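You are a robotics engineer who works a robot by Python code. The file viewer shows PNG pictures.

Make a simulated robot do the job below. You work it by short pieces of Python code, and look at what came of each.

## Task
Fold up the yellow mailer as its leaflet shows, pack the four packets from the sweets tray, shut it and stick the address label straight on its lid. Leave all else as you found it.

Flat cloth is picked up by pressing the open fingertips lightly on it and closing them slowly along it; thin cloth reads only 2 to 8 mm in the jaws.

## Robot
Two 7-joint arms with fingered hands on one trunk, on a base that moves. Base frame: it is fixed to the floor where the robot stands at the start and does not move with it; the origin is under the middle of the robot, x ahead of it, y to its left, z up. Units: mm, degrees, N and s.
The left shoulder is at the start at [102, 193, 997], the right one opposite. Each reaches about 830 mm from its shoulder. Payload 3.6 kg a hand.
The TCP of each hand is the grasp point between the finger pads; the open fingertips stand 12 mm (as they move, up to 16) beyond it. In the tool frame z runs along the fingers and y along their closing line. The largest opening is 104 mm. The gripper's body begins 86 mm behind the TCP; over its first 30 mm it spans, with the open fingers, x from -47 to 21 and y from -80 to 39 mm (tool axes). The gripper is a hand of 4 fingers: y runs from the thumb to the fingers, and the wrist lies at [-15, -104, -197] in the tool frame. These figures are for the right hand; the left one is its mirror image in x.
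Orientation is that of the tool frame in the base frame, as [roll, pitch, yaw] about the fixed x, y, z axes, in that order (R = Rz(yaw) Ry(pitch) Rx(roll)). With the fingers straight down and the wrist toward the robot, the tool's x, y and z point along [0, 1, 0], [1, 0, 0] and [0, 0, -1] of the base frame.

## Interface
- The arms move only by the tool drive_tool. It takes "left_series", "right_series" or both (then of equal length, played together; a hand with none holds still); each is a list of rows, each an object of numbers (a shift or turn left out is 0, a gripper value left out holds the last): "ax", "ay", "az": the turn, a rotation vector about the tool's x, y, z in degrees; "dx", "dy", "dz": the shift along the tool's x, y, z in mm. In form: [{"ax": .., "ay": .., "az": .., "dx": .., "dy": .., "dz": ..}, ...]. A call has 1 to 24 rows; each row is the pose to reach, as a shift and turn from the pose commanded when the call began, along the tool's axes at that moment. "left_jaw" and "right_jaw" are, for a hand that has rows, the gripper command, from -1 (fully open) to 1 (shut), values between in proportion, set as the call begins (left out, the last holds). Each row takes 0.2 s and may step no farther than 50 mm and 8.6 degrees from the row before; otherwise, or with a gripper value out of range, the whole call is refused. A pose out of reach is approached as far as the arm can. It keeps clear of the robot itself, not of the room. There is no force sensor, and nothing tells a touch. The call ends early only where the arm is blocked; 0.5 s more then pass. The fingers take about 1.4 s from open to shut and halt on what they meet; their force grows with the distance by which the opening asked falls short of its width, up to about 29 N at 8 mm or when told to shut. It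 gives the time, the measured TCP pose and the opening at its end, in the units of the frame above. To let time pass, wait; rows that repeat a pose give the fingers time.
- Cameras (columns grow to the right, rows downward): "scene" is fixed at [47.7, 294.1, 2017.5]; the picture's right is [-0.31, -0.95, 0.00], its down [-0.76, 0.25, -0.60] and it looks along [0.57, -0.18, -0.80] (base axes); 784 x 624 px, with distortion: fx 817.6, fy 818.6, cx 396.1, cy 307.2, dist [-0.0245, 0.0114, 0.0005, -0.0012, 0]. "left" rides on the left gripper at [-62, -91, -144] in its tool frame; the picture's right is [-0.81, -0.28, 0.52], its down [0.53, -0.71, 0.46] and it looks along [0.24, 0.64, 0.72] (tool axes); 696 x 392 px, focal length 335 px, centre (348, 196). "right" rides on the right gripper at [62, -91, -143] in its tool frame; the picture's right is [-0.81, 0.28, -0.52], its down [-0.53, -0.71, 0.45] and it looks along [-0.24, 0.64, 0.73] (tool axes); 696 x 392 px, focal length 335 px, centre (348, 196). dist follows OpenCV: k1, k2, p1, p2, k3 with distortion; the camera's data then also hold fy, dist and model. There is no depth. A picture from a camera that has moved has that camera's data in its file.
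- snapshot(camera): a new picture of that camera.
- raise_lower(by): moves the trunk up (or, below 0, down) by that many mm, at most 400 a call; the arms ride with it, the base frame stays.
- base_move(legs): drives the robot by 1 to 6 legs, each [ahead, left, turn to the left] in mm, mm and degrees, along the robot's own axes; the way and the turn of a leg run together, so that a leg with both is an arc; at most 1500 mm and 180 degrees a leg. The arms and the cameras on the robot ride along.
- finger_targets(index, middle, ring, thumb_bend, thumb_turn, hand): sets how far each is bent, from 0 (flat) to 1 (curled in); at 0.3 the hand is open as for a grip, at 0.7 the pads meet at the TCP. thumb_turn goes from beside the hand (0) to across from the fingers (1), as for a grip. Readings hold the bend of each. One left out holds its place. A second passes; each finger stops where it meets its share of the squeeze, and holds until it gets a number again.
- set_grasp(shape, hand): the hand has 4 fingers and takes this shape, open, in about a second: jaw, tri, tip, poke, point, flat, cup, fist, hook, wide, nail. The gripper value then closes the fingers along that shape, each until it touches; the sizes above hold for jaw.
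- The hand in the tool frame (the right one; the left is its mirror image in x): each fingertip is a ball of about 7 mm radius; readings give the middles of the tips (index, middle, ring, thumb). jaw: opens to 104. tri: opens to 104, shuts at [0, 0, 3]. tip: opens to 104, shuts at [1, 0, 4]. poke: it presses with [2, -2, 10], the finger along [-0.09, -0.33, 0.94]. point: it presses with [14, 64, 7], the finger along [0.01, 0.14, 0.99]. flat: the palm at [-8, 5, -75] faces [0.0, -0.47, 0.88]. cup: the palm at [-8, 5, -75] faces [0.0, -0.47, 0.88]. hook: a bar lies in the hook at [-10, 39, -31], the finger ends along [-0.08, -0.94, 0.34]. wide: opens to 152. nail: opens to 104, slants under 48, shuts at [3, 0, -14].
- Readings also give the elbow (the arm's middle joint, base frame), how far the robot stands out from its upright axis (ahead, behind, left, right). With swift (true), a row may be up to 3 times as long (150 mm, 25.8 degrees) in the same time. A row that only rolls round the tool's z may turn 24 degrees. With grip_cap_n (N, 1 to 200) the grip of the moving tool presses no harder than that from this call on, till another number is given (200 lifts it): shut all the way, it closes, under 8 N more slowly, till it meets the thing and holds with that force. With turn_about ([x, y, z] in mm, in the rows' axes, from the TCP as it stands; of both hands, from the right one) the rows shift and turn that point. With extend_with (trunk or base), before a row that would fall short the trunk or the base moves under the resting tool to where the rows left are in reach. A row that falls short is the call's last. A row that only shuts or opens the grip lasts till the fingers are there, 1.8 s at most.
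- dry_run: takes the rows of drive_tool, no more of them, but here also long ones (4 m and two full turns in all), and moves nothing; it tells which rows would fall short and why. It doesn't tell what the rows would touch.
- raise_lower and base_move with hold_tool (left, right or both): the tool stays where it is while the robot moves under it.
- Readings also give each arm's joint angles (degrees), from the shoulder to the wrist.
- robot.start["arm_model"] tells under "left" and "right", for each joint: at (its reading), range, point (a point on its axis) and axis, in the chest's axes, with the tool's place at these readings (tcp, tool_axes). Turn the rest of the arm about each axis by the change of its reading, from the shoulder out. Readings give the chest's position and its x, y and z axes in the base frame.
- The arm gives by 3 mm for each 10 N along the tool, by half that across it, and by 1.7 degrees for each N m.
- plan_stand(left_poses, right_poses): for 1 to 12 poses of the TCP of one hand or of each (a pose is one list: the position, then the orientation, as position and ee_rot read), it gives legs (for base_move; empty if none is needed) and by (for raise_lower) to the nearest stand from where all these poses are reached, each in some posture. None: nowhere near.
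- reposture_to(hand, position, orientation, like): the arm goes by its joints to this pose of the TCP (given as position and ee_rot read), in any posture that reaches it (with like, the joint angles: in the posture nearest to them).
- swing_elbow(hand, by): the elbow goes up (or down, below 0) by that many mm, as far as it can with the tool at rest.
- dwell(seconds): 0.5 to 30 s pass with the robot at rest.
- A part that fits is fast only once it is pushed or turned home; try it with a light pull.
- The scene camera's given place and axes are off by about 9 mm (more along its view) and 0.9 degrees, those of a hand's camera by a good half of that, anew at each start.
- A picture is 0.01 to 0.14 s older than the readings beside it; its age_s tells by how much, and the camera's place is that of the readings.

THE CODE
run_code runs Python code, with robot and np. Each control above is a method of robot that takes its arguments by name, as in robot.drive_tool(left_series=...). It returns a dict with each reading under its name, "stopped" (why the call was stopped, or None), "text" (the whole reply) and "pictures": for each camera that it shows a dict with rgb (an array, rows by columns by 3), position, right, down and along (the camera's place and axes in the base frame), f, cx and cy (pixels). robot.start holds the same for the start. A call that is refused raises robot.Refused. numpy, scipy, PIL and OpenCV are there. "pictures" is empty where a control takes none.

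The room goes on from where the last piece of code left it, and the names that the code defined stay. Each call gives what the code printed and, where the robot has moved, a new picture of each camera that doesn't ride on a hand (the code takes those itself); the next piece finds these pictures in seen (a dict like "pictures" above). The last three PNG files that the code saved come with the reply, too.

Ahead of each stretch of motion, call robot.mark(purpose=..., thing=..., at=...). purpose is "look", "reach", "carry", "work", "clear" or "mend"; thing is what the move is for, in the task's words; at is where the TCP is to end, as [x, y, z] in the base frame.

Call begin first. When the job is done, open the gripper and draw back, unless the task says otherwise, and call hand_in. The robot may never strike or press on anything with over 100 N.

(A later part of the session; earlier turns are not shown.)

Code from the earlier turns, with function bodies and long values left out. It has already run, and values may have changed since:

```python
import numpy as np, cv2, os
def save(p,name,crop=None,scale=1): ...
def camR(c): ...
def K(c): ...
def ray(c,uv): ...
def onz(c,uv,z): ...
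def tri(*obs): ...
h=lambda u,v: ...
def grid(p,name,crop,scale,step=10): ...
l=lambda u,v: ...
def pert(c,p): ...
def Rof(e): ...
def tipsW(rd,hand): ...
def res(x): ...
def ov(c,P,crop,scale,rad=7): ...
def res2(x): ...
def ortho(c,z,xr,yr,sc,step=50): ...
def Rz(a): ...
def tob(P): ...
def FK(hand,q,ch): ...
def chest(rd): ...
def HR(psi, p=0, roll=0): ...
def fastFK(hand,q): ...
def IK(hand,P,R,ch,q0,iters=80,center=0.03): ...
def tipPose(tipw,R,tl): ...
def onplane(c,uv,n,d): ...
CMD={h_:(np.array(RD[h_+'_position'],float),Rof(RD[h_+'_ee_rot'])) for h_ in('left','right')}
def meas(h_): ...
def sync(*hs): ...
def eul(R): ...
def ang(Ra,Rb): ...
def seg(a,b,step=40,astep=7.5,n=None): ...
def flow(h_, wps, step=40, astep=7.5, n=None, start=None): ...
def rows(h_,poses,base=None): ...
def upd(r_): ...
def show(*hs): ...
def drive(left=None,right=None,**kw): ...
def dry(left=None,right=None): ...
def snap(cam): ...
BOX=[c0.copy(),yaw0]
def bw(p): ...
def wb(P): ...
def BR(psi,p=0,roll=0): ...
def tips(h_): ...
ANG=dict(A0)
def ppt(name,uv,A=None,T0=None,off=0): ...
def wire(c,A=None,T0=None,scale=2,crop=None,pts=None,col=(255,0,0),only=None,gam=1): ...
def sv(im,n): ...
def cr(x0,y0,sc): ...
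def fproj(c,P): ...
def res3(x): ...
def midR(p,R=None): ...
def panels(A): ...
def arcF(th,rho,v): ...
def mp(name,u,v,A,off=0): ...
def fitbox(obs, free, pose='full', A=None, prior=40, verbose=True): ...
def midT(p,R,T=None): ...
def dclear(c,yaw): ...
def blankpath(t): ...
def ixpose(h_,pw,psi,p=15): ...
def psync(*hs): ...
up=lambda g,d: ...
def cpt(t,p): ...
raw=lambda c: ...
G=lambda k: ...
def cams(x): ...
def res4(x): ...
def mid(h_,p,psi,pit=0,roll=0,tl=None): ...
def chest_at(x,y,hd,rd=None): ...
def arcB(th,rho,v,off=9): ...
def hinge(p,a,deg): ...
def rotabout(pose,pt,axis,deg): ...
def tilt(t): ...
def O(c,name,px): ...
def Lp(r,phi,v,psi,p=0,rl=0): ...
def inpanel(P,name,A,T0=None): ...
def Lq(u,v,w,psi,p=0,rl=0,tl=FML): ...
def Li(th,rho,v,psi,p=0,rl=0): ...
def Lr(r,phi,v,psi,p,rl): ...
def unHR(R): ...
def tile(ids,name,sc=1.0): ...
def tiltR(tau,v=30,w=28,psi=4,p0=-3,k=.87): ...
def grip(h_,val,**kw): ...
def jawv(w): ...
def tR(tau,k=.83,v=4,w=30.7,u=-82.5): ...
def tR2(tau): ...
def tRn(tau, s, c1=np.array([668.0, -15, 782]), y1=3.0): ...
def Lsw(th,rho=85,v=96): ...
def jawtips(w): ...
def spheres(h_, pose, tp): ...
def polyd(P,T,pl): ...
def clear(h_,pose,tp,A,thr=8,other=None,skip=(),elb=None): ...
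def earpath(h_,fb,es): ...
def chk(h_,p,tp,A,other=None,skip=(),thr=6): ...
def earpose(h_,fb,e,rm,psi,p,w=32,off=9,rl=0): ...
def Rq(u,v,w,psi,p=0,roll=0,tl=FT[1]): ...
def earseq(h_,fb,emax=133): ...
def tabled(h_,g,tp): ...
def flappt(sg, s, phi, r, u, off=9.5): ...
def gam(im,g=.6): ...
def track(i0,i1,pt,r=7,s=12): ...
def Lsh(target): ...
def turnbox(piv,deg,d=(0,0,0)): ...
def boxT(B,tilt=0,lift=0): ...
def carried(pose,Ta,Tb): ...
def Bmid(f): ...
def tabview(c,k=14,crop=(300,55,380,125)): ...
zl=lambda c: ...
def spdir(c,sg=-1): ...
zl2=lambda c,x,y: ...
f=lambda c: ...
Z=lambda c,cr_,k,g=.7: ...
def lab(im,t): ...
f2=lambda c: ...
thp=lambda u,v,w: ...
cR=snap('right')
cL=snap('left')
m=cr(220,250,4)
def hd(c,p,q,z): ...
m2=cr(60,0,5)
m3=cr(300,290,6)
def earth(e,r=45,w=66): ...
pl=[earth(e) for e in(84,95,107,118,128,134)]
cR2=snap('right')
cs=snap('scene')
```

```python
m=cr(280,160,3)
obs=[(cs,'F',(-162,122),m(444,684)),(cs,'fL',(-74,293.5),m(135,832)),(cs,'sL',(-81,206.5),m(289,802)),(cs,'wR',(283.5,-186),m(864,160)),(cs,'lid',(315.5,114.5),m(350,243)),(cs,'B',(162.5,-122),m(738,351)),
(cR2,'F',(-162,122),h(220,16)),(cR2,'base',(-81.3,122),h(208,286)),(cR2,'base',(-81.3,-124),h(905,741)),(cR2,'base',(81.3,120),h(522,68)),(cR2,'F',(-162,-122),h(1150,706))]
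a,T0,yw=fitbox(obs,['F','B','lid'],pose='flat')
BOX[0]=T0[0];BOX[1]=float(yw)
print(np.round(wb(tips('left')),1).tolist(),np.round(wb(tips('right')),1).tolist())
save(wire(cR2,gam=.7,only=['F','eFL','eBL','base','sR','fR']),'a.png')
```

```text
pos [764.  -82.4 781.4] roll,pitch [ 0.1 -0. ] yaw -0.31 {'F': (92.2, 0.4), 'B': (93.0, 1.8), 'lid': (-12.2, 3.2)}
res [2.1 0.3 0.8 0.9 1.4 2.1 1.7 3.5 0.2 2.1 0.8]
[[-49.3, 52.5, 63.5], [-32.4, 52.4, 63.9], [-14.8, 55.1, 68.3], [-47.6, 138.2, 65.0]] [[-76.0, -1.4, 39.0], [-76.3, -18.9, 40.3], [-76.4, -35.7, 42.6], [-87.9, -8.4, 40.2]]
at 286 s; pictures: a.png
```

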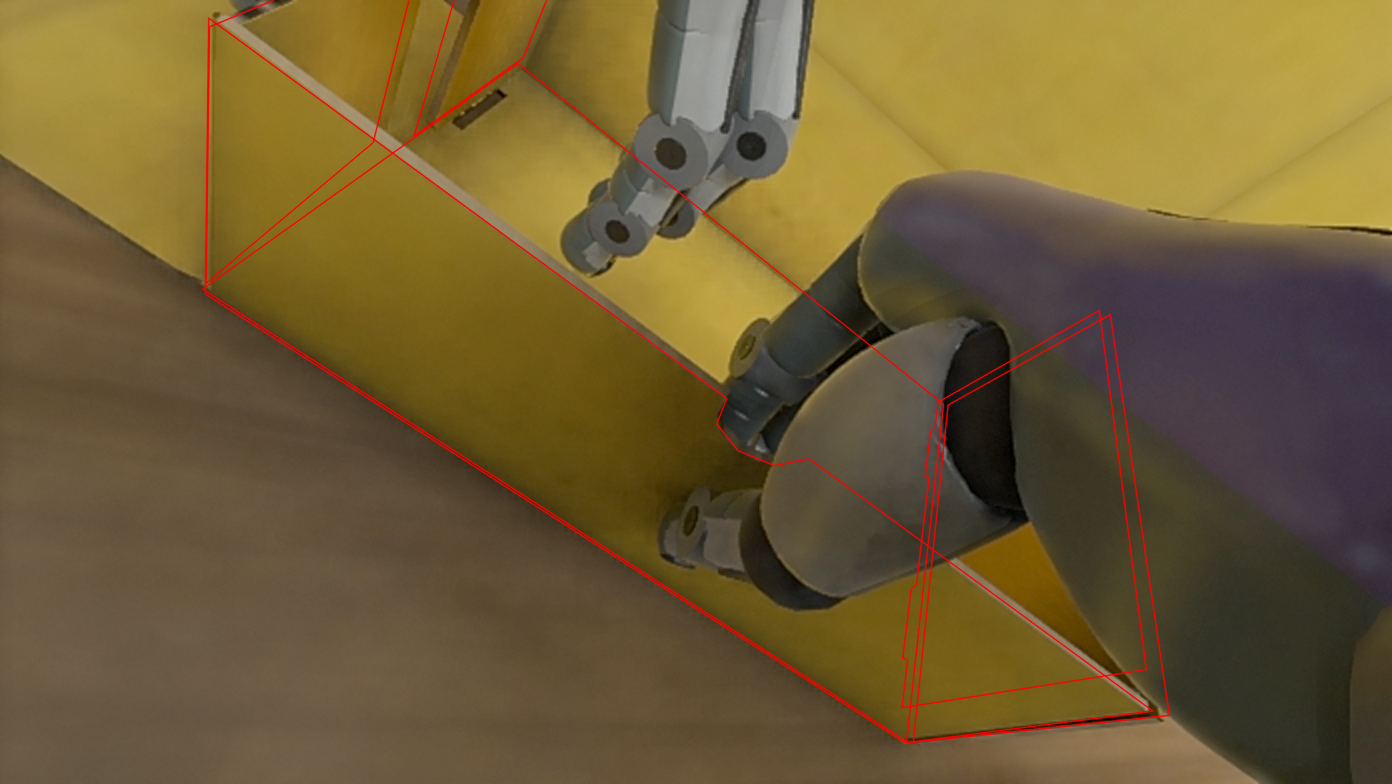

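```python
tpR=(tips('right')-meas('right')[0])@meas('right')[1];SR=spheres('right',meas('right'),tpR)
JW=30;TLw=jawtips(JW)[3]*[-1,1,1]
thp=lambda u,v,w:tipPose(bw([u,v,w]),BR(-86,0),TLw)
pl=[earth(e) for e in(76,90,103,114,124,131,134)]
chk('left',pl,jawtips(JW),ANG,other=SR,skip=('eFL',))
A2=dict(ANG,eFL=134);print(clear('left',pl[-1],jawtips(JW),A2,other=SR))
print([np.round(wb(p[0])) for p in pl],wb(CMD['left'][0]))
```

```text
row 4 ['HAND index-index 15']
 row 5 ['HAND index-index 10']
 row 6 ['HAND index-index 7']
['eFL:thumb -4', 'HAND index-index 7']
[array([-39., 118.,  68.]), array([-35., 107.,  68.]), array([-35.,  97.,  68.]), array([-36.,  89.,  68.]), array([-39.,  81.,  68.]), array([-42.,  76.,  68.]), array([-43.,  74.,  68.])] [-45.3  94.5  69. ]
at 286 s; pictures: none, as the robot has not moved
```

```python
pl=[earth(e) for e in(80,92,104,115,124,131)]
drive(left=pl,left_jaw=jawv(JW));show('left');print(np.round(wb(tips('left')),1).tolist())
cL=snap('left');cR=snap('right')
A2=dict(ANG,eFL=131)
save(wire(cL,A2,gam=.7,only=['F','eFL','eBL','base']),'a.png');save(wire(cR,A2,gam=.7,only=['F','eFL','eBL','base']),'b.png')
```

```text
left pos [722.3  -6.2 850.3] dev [-0.6 -0.1  0.4] rotdev [-0.1  0.2 -0.7] w 27.5 q [102.  53. -81. 104.  96. -54. -30.] elbow [ 578.  344. 1070.]
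[[-47.0, 54.1, 65.0], [-29.8, 53.6, 64.8], [-13.8, 54.3, 69.0], [-43.2, 104.9, 64.6]]
at 288 s; pictures: scene, a.png, b.png
```

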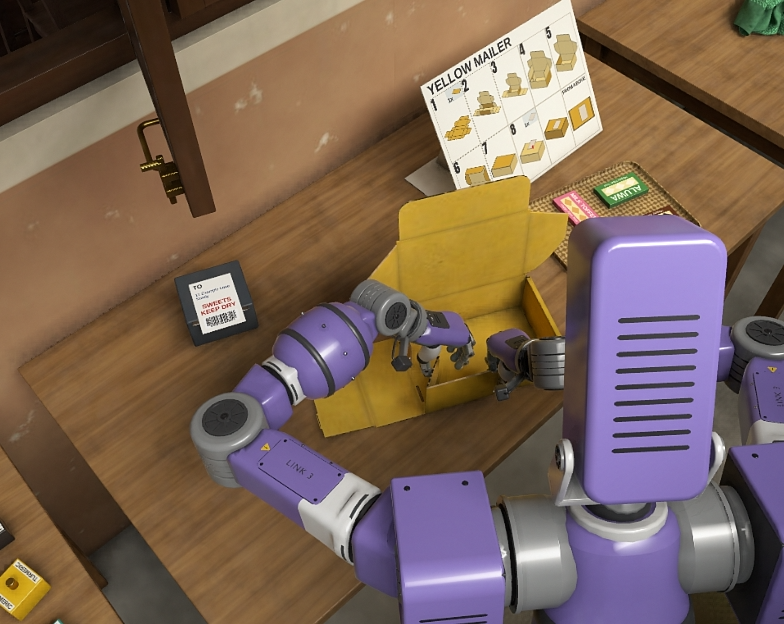

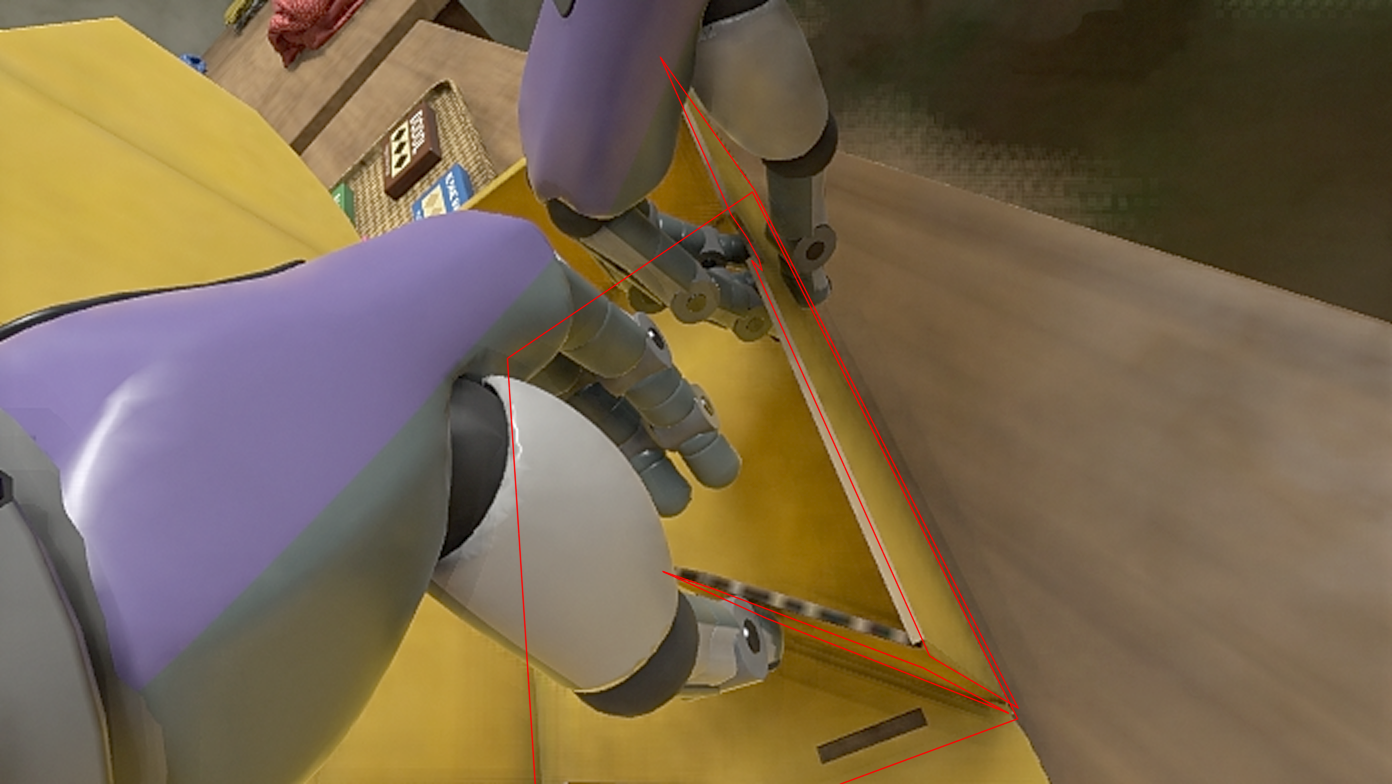

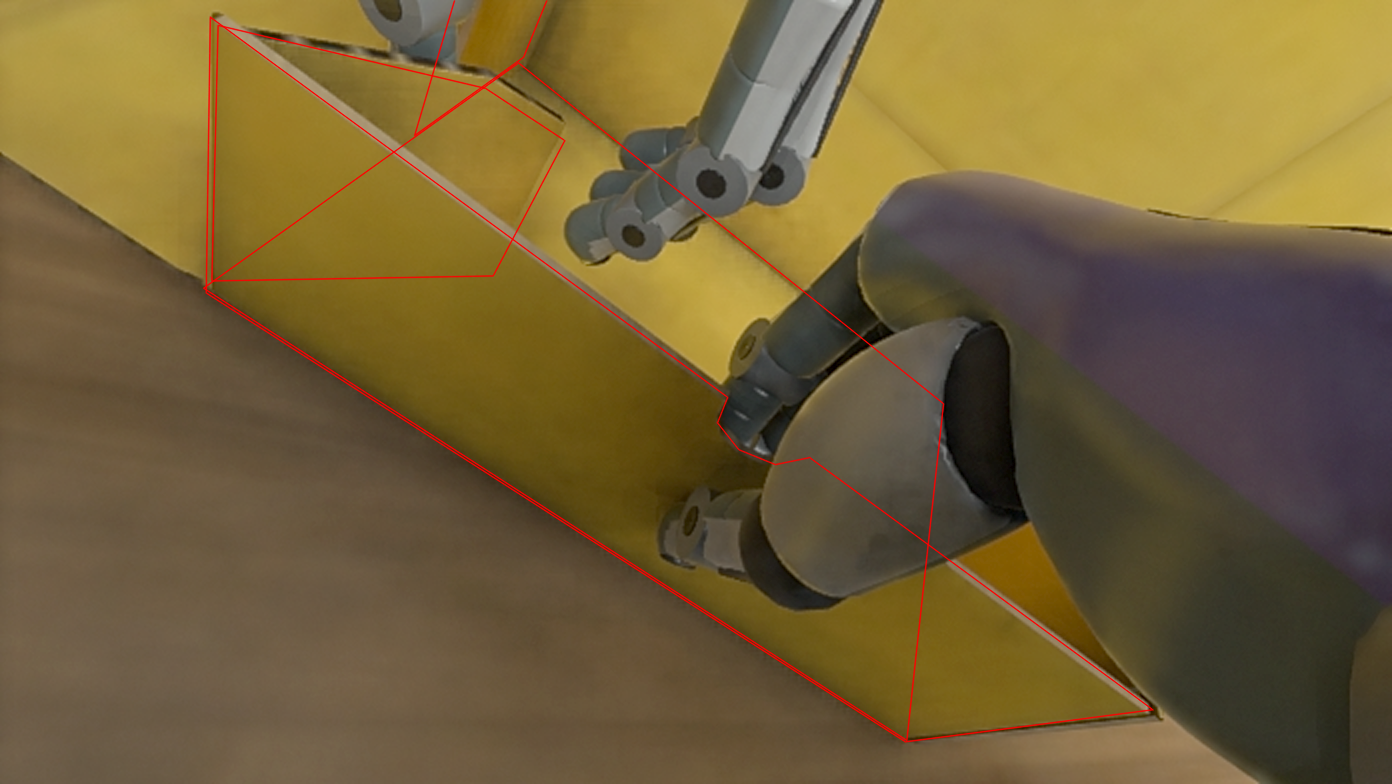

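```python
print('ear',hd(cL,h(912,638),h(680,574),861),'F',hd(cL,h(917,640),h(752,262),863))
print('R',hd(cR,h(260,35),h(490,73),861), hd(cR,h(222,17),h(722,392),863))
print('slot',wb(onz(cL,h(819,755),782)),wb(onz(cL,h(924,716),782)))
```

```text
ear (array([-80.1, 118.6,  79.6]), array([-36.3,  85.8,  79.6]), np.float64(-36.8)) F (array([-81.2, 119.8,  81.6]), array([-82. ,  10.2,  81.6]), np.float64(-90.4))
R (array([-75.1, 119.8,  79.6]), array([-41.6,  91.5,  79.6]), np.float64(-40.2)) (array([-79.1, 123.9,  81.6]), array([-80.6,  12. ,  81.6]), np.float64(-90.7))
slot [-26.3 116.9   0.6] [-59.7 117.2   0.6]
at 288 s; pictures: none, as the robot has not moved
```

```python
P0,R0=CMD['left']
push=(P0+Rz(BOX[1])@np.array([-2.5,-5.5,0]),R0)
pl=[push,push]+[earth(e,w=w_) for e,w_ in((128,67),(113,69),(98,73),(84,82))]+[thp(-34,160,102)]
drive(left=pl)
cR=snap('right')
robot.mark(purpose='reach',thing='left side flap of the mailer',at=Lq(-10,252,14,-90,-10)[0].tolist())
g=Lq(-10,332,75,-90,-10)
p2=flow('left',[(bw([-28,260,112]),BR(-88,-4)),(bw([-22,380,100]),BR(-90,-9)),g],step=45)
chk('left',p2,jawtips(104),ANG);t=dry(left=p2)
if 'every row' in t:
    drive(left=p2,left_jaw=-1.0)
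    upd(robot.finger_targets(index=0,middle=0,ring=0,hand='left'))
show();print(np.round(wb(tips('left')),1).tolist())
cs=snap('scene');cL=snap('left');cR=snap('right');ANG['eFL']=90
save(wire(cL,gam=.7),'a.png');save(Z(cR,(60,0,300,170),5),'b.png');save(wire(cs,scale=3,crop=(280,160,590,460)),'c.png')
```

```text
every row is in reach
left fingertips at the last pose, as now bent (base frame): [[741.0, 336.0, 848.0], [758.0, 336.0, 848.0], [774.0, 334.0, 852.0], [748.0, 380.0, 857.0]]
left pos [745.7 359.7 853.6] dev [-0.2  2.2 -1.9] rotdev [ 0.1  0.2 -0.2] w 136.3 q [ 94.  79. -70.  74. 114. -81. -87.] elbow [ 474.  435. 1101.]
right pos [681.5 -90.5 824.5] dev [0.  1.5 3.5] rotdev [ 0.1 -0.3  0.4] w 0.1 q [101.  26. -90. 116.  34. -80.  77.] elbow [ 488. -391. 1033.]
[[-32.0, 350.5, 72.9], [-9.7, 341.0, 69.5], [12.9, 341.9, 78.1], [-20.9, 501.7, 81.7]]
at 293 s; pictures: scene, a.png, b.png, c.png
```

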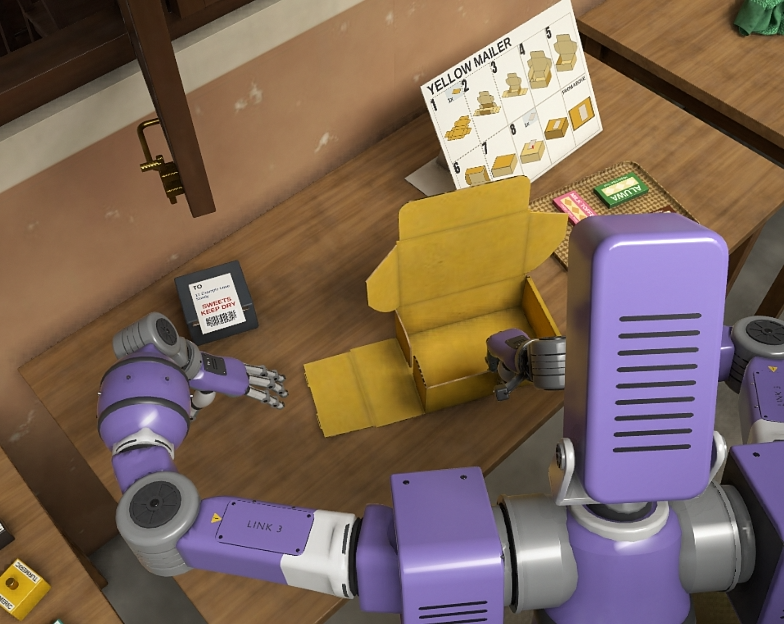

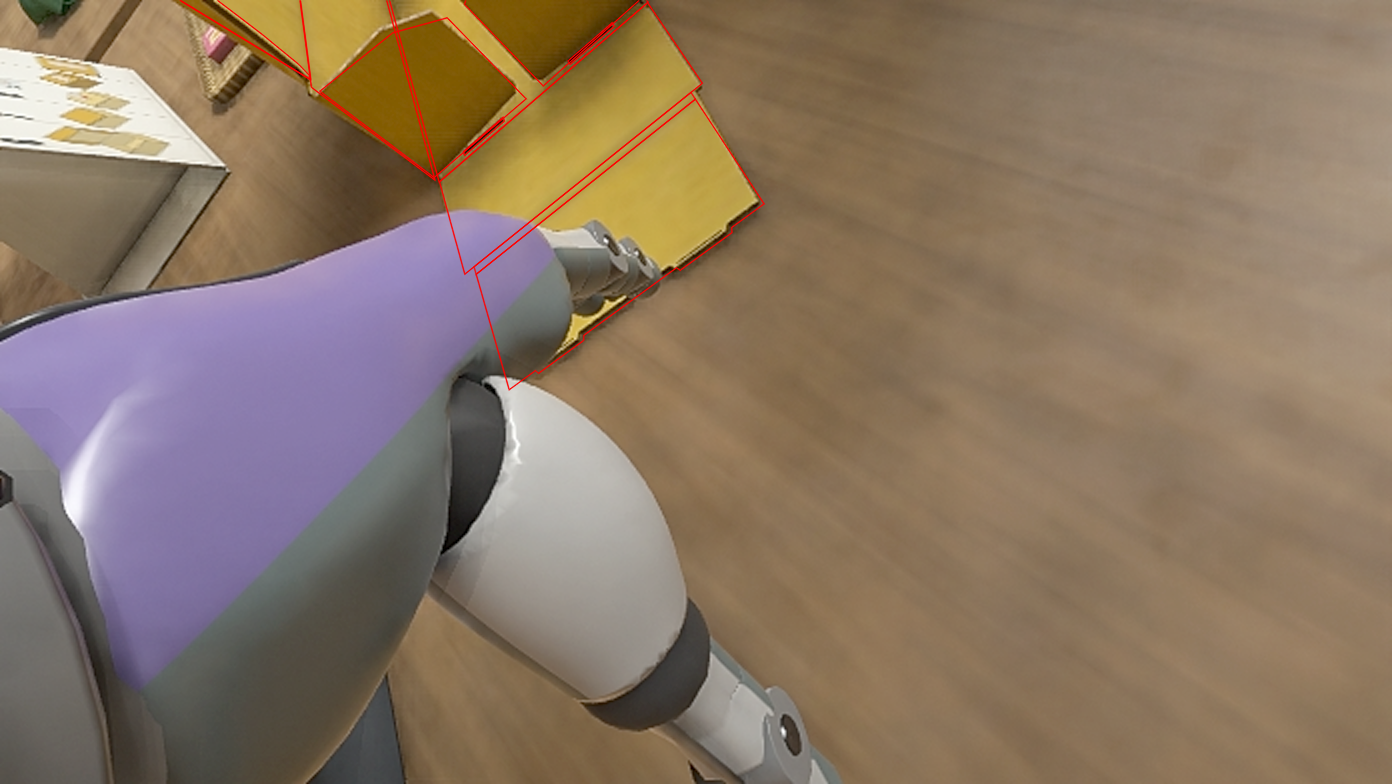

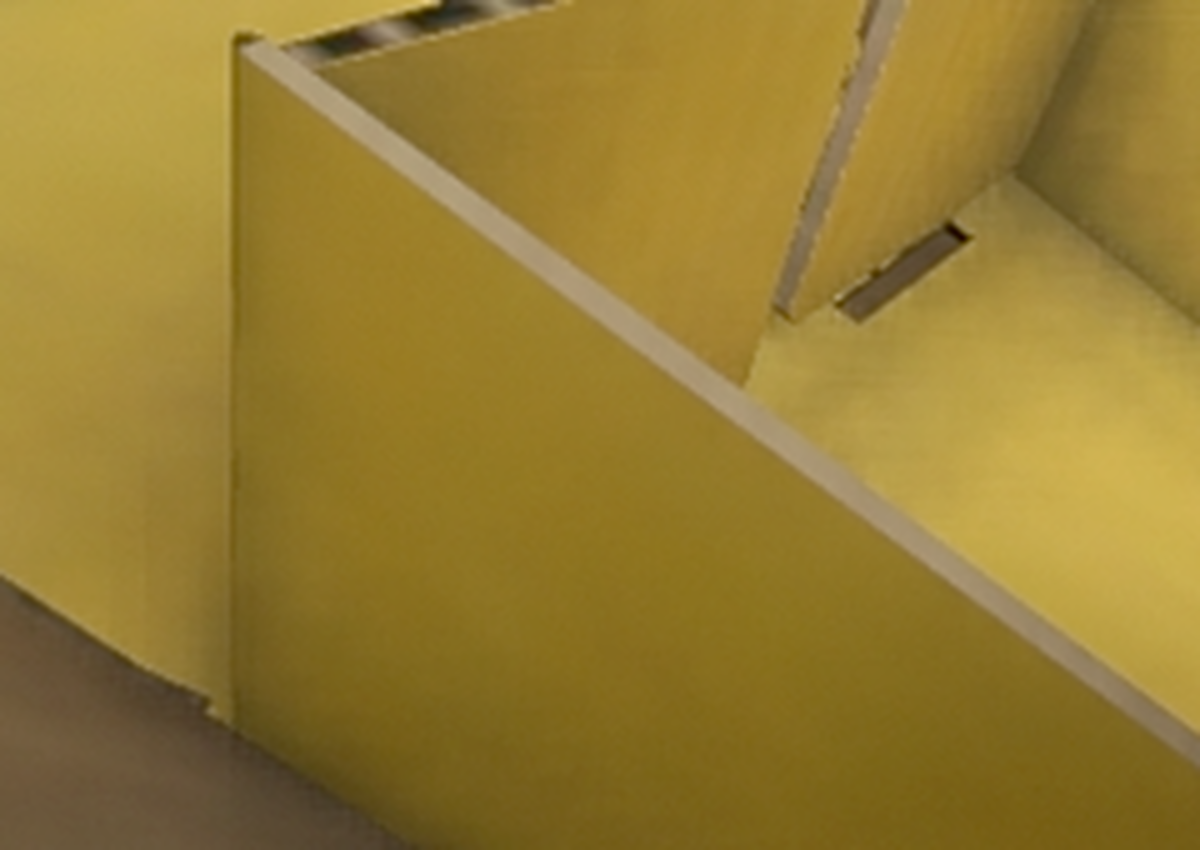

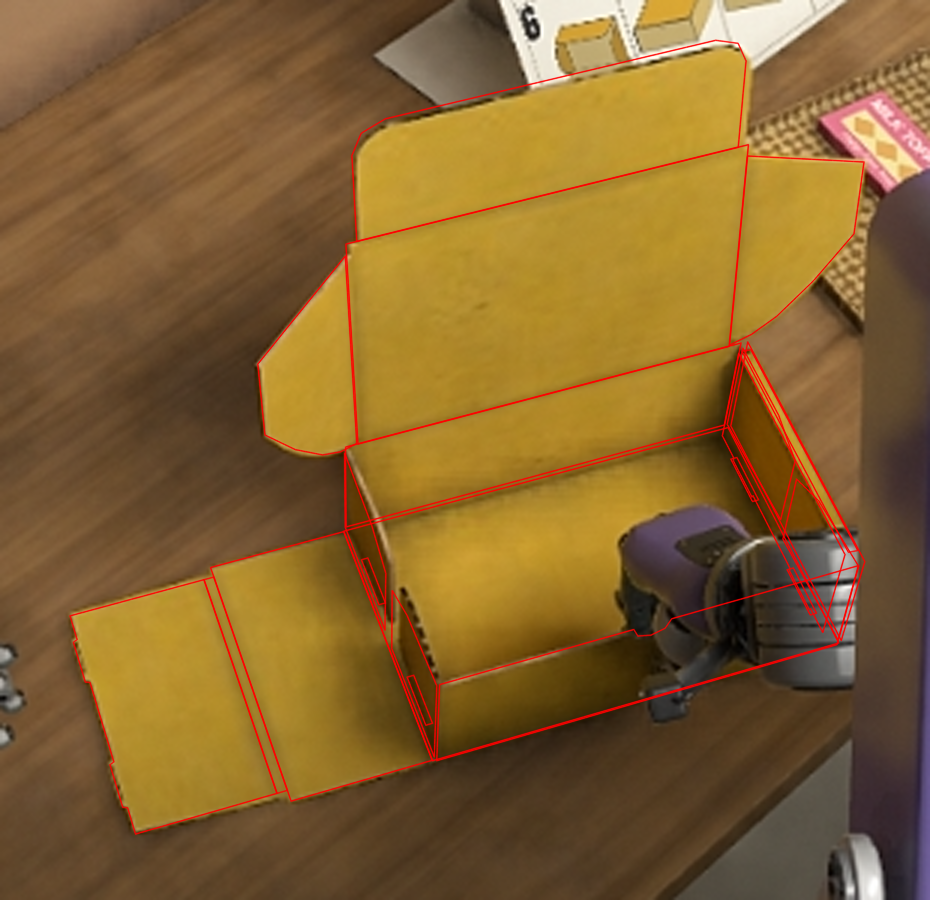

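```python
m2=cr(60,0,5)
print('R ear top',hd(cR,m2(318,66),m2(570,2),861),hd(cR,m2(283,47),m2(442,2),861))
for px_ in((748,385),(865,2)):
    # ear tip edge lies 76 mm from the hinge
    v_=ray(cR,m2(*px_));best=min(((abs(np.hypot(*(wb(cR['position']+v_*t)[:2]-[-81.5,122.9]))-76),t) for t in np.arange(150,330,.2)));X=wb(cR['position']+v_*best[1]);print(X,90-np.degrees(np.arctan2(X[1]-122.9,X[0]+81.5)))
save(Z(cs,(370,290,450,420),9,1),'a.png');save(Z(cL,(190,0,340,100),8),'b.png')
```

```text
R ear top (array([-75.5, 122.4,  79.6]), array([-52.3, 119.3,  79.6]), np.float64(-7.6)) (array([-76.1, 124.6,  79.6]), array([-61.8, 123.3,  79.6]), np.float64(-5.4))
[ -5.8 116.3   9.4] 94.98604304505672
[ -5.7 116.6  66.1] 94.71893637720387
at 293 s; pictures: a.png, b.png
```

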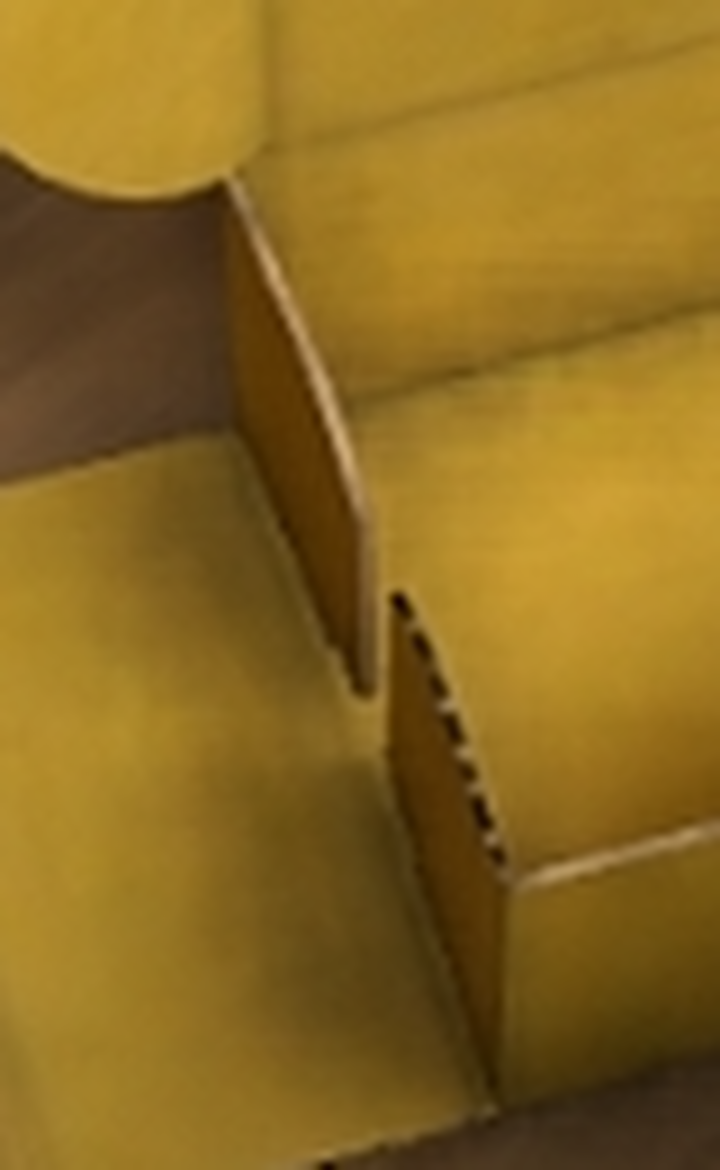

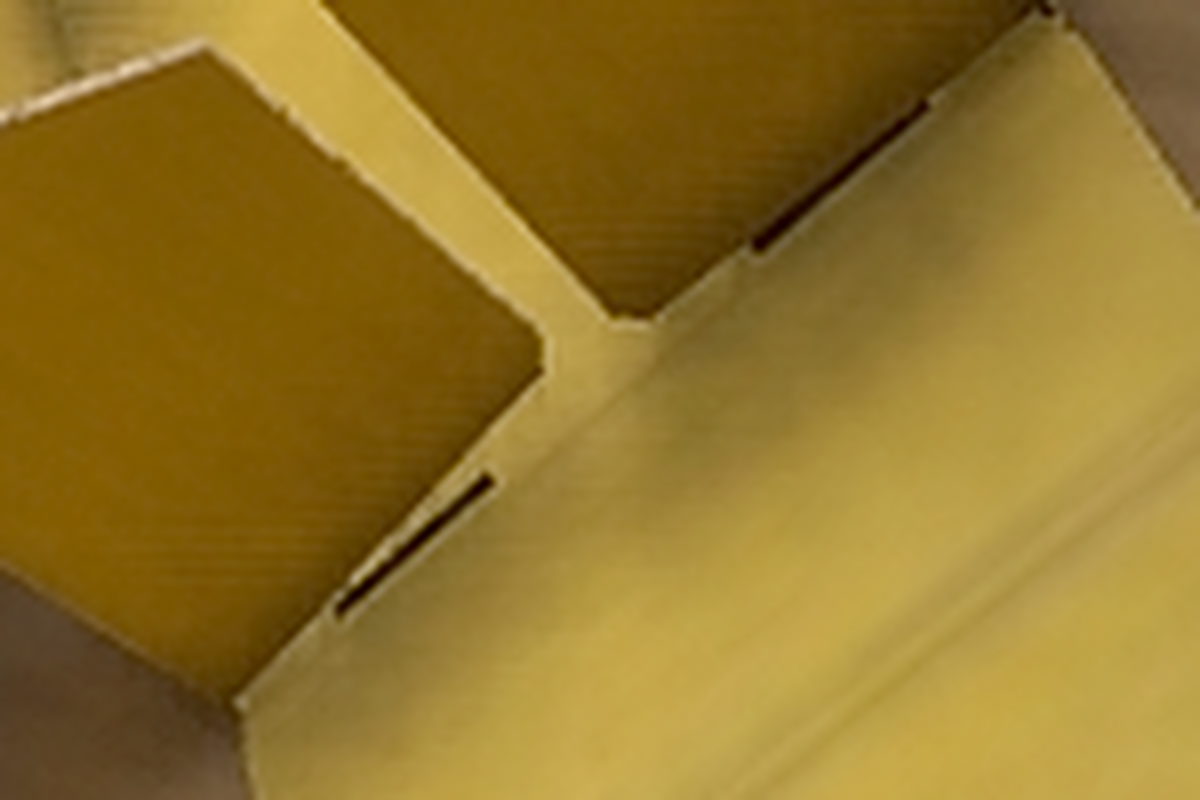

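```python
ANG['eFL']=95;ANG['F']=92;ANG['B']=86.5;ANG['lid']=-3
HOLD=(np.array([CMD['right'][0][0],CMD['right'][0][1],meas('right')[0][2]]),CMD['right'][1])
T_0=boxT(BOX)
pr=[HOLD]+[carried(HOLD,T_0,boxT(BOX,t_,lift=min(1,t_/2))) for t_ in(1.5,3.5,6,8,9.5)]
psync('left')
pl=seg(CMD['left'],Lq(-10,322,16,-90,-10),n=6)
t=dry(left=pl,right=pr)
if 'every row' in t: drive(left=pl,right=pr)
show();print(np.round(wb(tips('left')),1).tolist())
cs=snap('scene');cL=snap('left')
TT=boxT(BOX,9.5,1)
save(wire(cL,T0=TT,gam=.7),'a.png');save(wire(cs,T0=TT,scale=3,crop=(250,160,590,460)),'c.png')
```

```text
every row is in reach
left fingertips at the last pose, as now bent (base frame): [[735.0, 254.0, 800.0], [757.0, 244.0, 795.0], [779.0, 244.0, 805.0], [748.0, 404.0, 808.0]]
right fingertips at the last pose, as now bent (base frame): [[687.0, -94.0, 841.0], [687.0, -110.0, 840.0], [687.0, -127.0, 840.0], [676.0, -100.0, 841.0]]
left pos [746.3 345.1 799.2] dev [ 0.5 -2.4  2.7] rotdev [ 0.1  0.2 -0.2] w 143.7 q [ 88.  76. -71.  73. 114. -73. -89.] elbow [ 483.  428. 1086.]
right pos [ 681.  -100.3  844.3] dev [-0.4  0.7  0.2] rotdev [-0.2 -0.2  0.1] w 0.1 q [100.  34. -86. 119.  38. -72.  77.] elbow [ 456. -421. 1034.]
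[[-32.9, 328.3, 25.7], [-9.8, 318.7, 19.1], [13.6, 327.3, 23.7], [-19.3, 486.9, 26.6]]
at 295 s; pictures: scene, a.png, c.png
```

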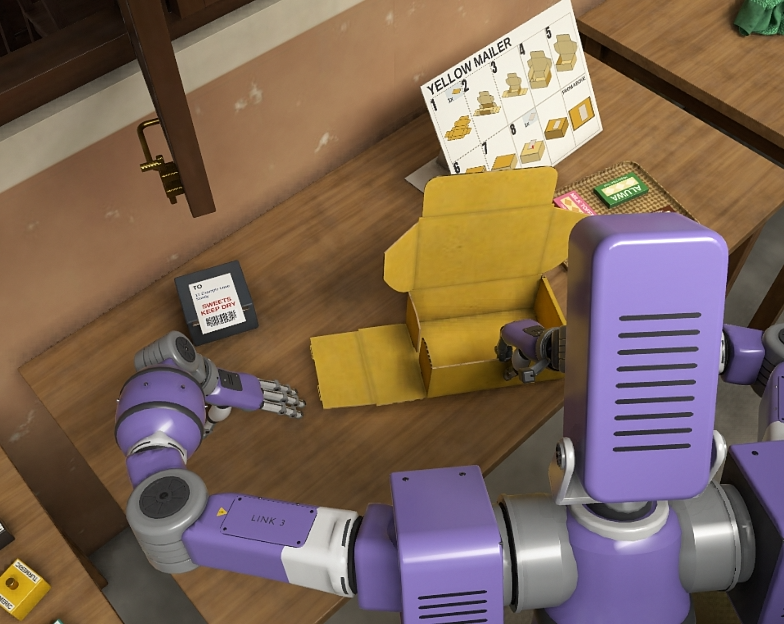

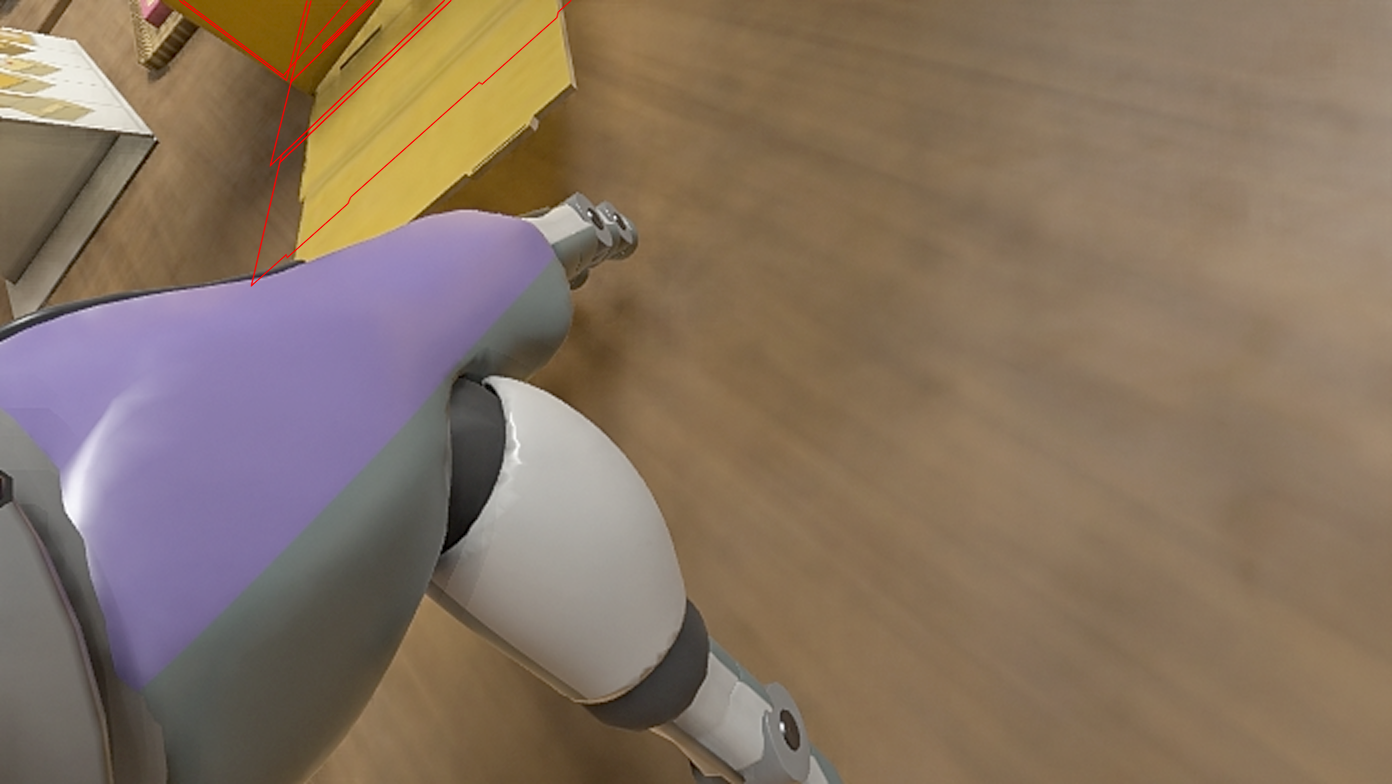

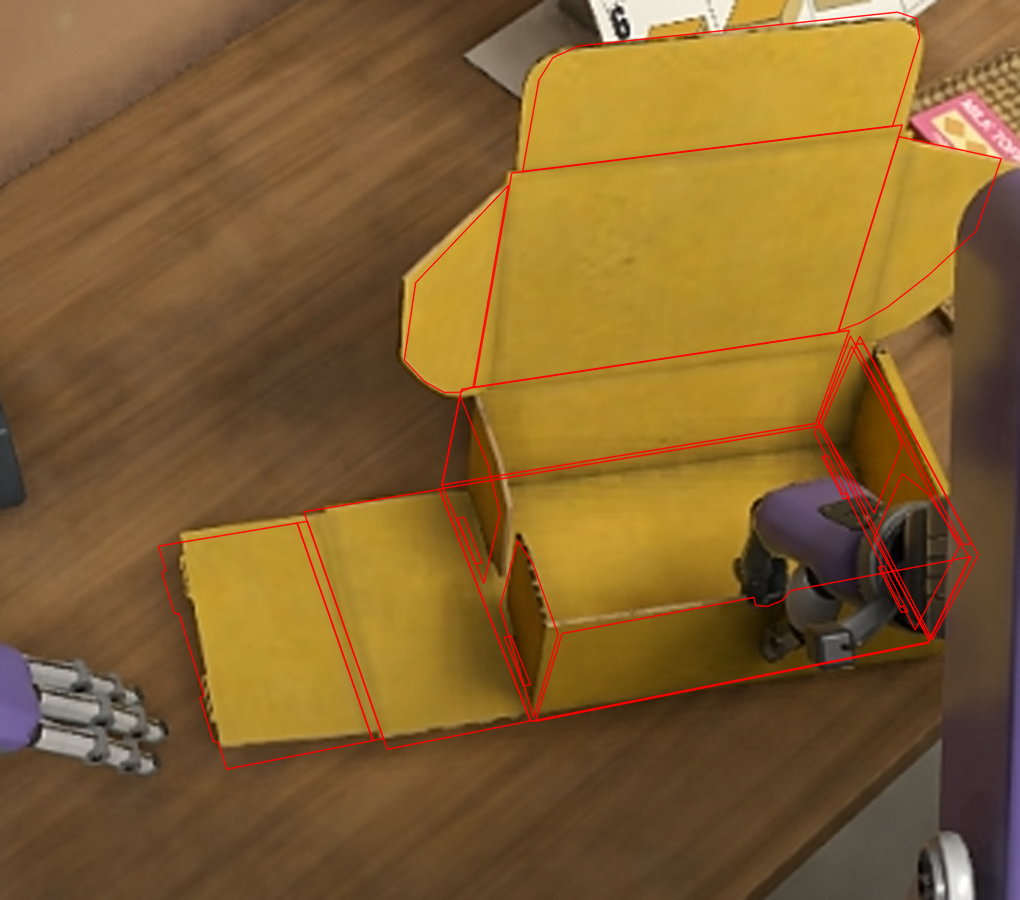

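```python
m=cr(250,160,3);cR=snap('right')
obs=[(cs,'F',(-162,122),m(546,627)),(cs,'fL',(-74,293.5),m(220,745)),(cs,'fL',(74,293.5),m(181,533)),(cs,'sL',(-81,206.5),m(373,736)),(cs,'sL',(81,206.5),m(323,510)),(cs,'B',(162.5,-122),m(878,348)),(cs,'B',(162.5,122),m(474,394)),(cs,'base',(-81.3,122),m(529,716)),(cs,'lid',(315.5,114.5),m(508,172)),
(cL,'fL',(-74,293.5),h(573,85)),(cL,'fL',(-28,296),h(470,174)),(cL,'sL',(81,206.5),h(302,204)),(cL,'base',(81.3,124),h(311,95))]
a,TT,yw=fitbox(obs,['B','lid','sL'],pose='full')
for uv in((-74,293.5),(0,293.5),(74,293.5)): print(wb(TT[0]+TT[1]@mp('fL',*uv,a)))
for uv in((-81,-124),(81,-124),(81,124)): print(wb(TT[0]+TT[1]@mp('base',*uv,a)))
save(wire(cL,a,T0=TT,gam=.7),'a.png');save(wire(cR,a,T0=TT,gam=.7),'b.png')
```

```text
pos [757.8 -93.1 798.4] roll,pitch [5.5 4. ] yaw -6.2 {'B': (88.3, 1.7), 'lid': (-4.6, 2.6), 'sL': (0.3, 0.6)}
res [1.4 1.2 0.9 1.6 1.2 0.7 1.  0.3 0.2 1.3 1.7 3.6 2.8]
[-48.1 290.5  51.2]
[ 26.1 282.9  46. ]
[100.4 275.2  40.8]
[-101.1 -126.5   10.7]
[  61.5 -143.2   -0.6]
[ 88.7 105.   23.2]
at 295 s; pictures: a.png, b.png
```

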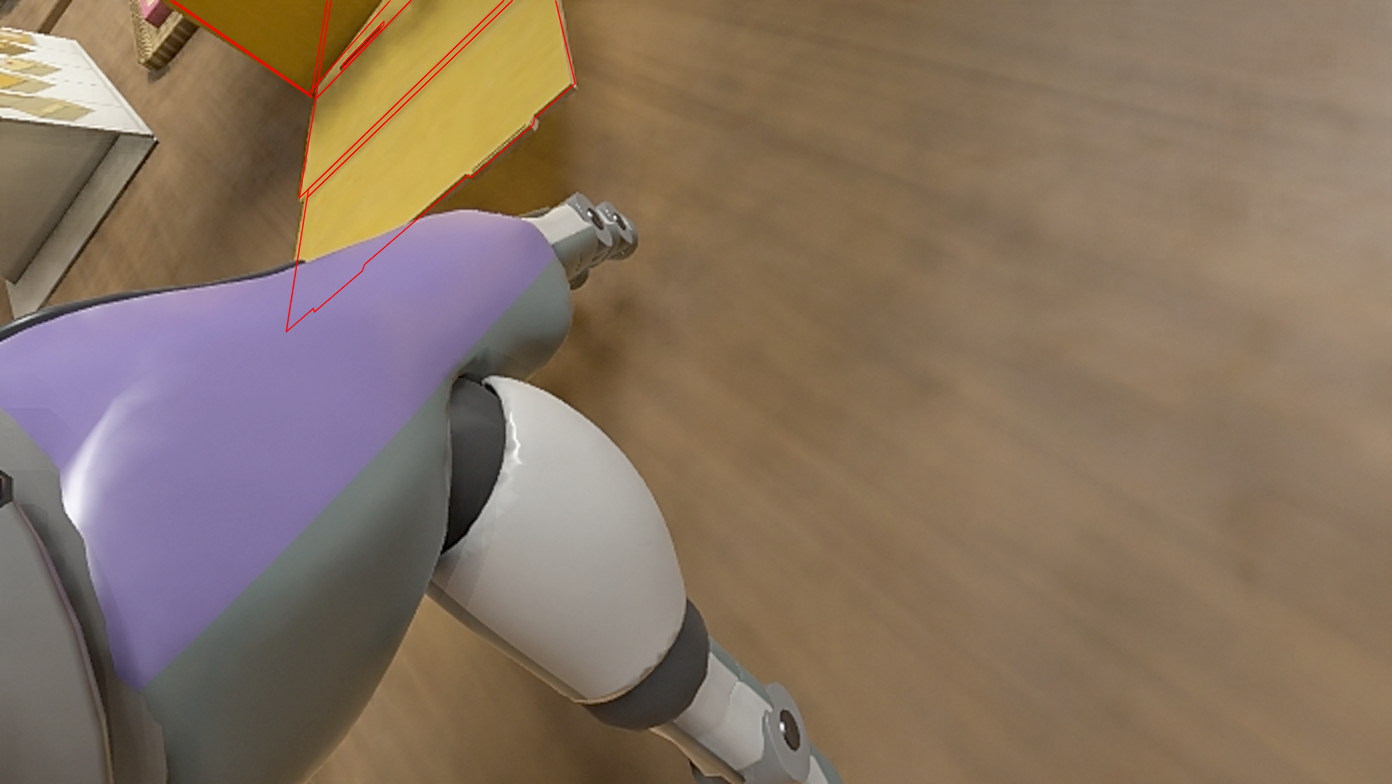

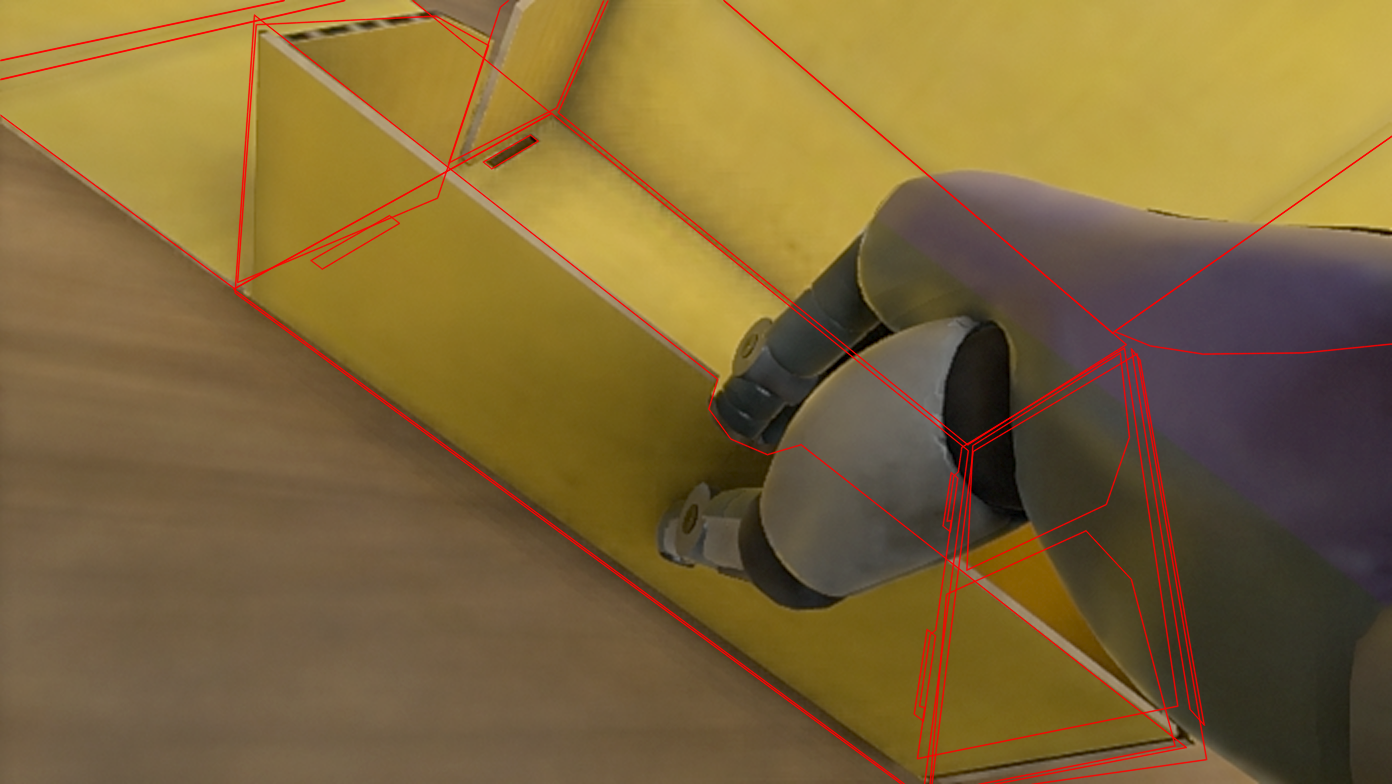

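```python
psync('left')
pl=flow('left',[Lq(0,290,14,-92,-10),Lq(5,254,14,-94,-10)],step=20)
n0=len(pl)
pl+=[Lq(5,254-2*i,14+2*i,-94,-10) for i in range(1,7)]
pr=[CMD['right']]*n0+[carried(HOLD,T_0,boxT(BOX,t_)) for t_ in(8,6,4,2,0)]+[(HOLD[0]+[0,0,-7],HOLD[1])]
drive(left=pl,right=pr);show();print(np.round(wb(tips('left')),1).tolist())
cs=snap('scene');cL=snap('left');cR=snap('right')
save(wire(cL,gam=.7),'a.png');save(wire(cR,gam=.7),'b.png');save(Z(cs,(280,160,590,460),3,1),'c.png')
```

```text
left pos [768.6 266.5 805.2] dev [ 0.6 -1.4 -1.3] rotdev [ 0.1  0.2 -0.3] w 143.6 q [ 91.  68. -70.  77. 108. -74. -80.] elbow [ 512.  405. 1075.]
right pos [681.3 -92.5 825. ] dev [-0.2 -0.5  7.5] rotdev [ 0.3 -0.5  0.2] w 0.1 q [101.  27. -90. 116.  34. -79.  77.] elbow [ 484. -392. 1031.]
[[-16.8, 251.7, 30.8], [3.5, 240.8, 24.1], [29.1, 246.7, 29.7], [7.7, 408.2, 32.6]]
at 297 s; pictures: scene, a.png, b.png, c.png
```

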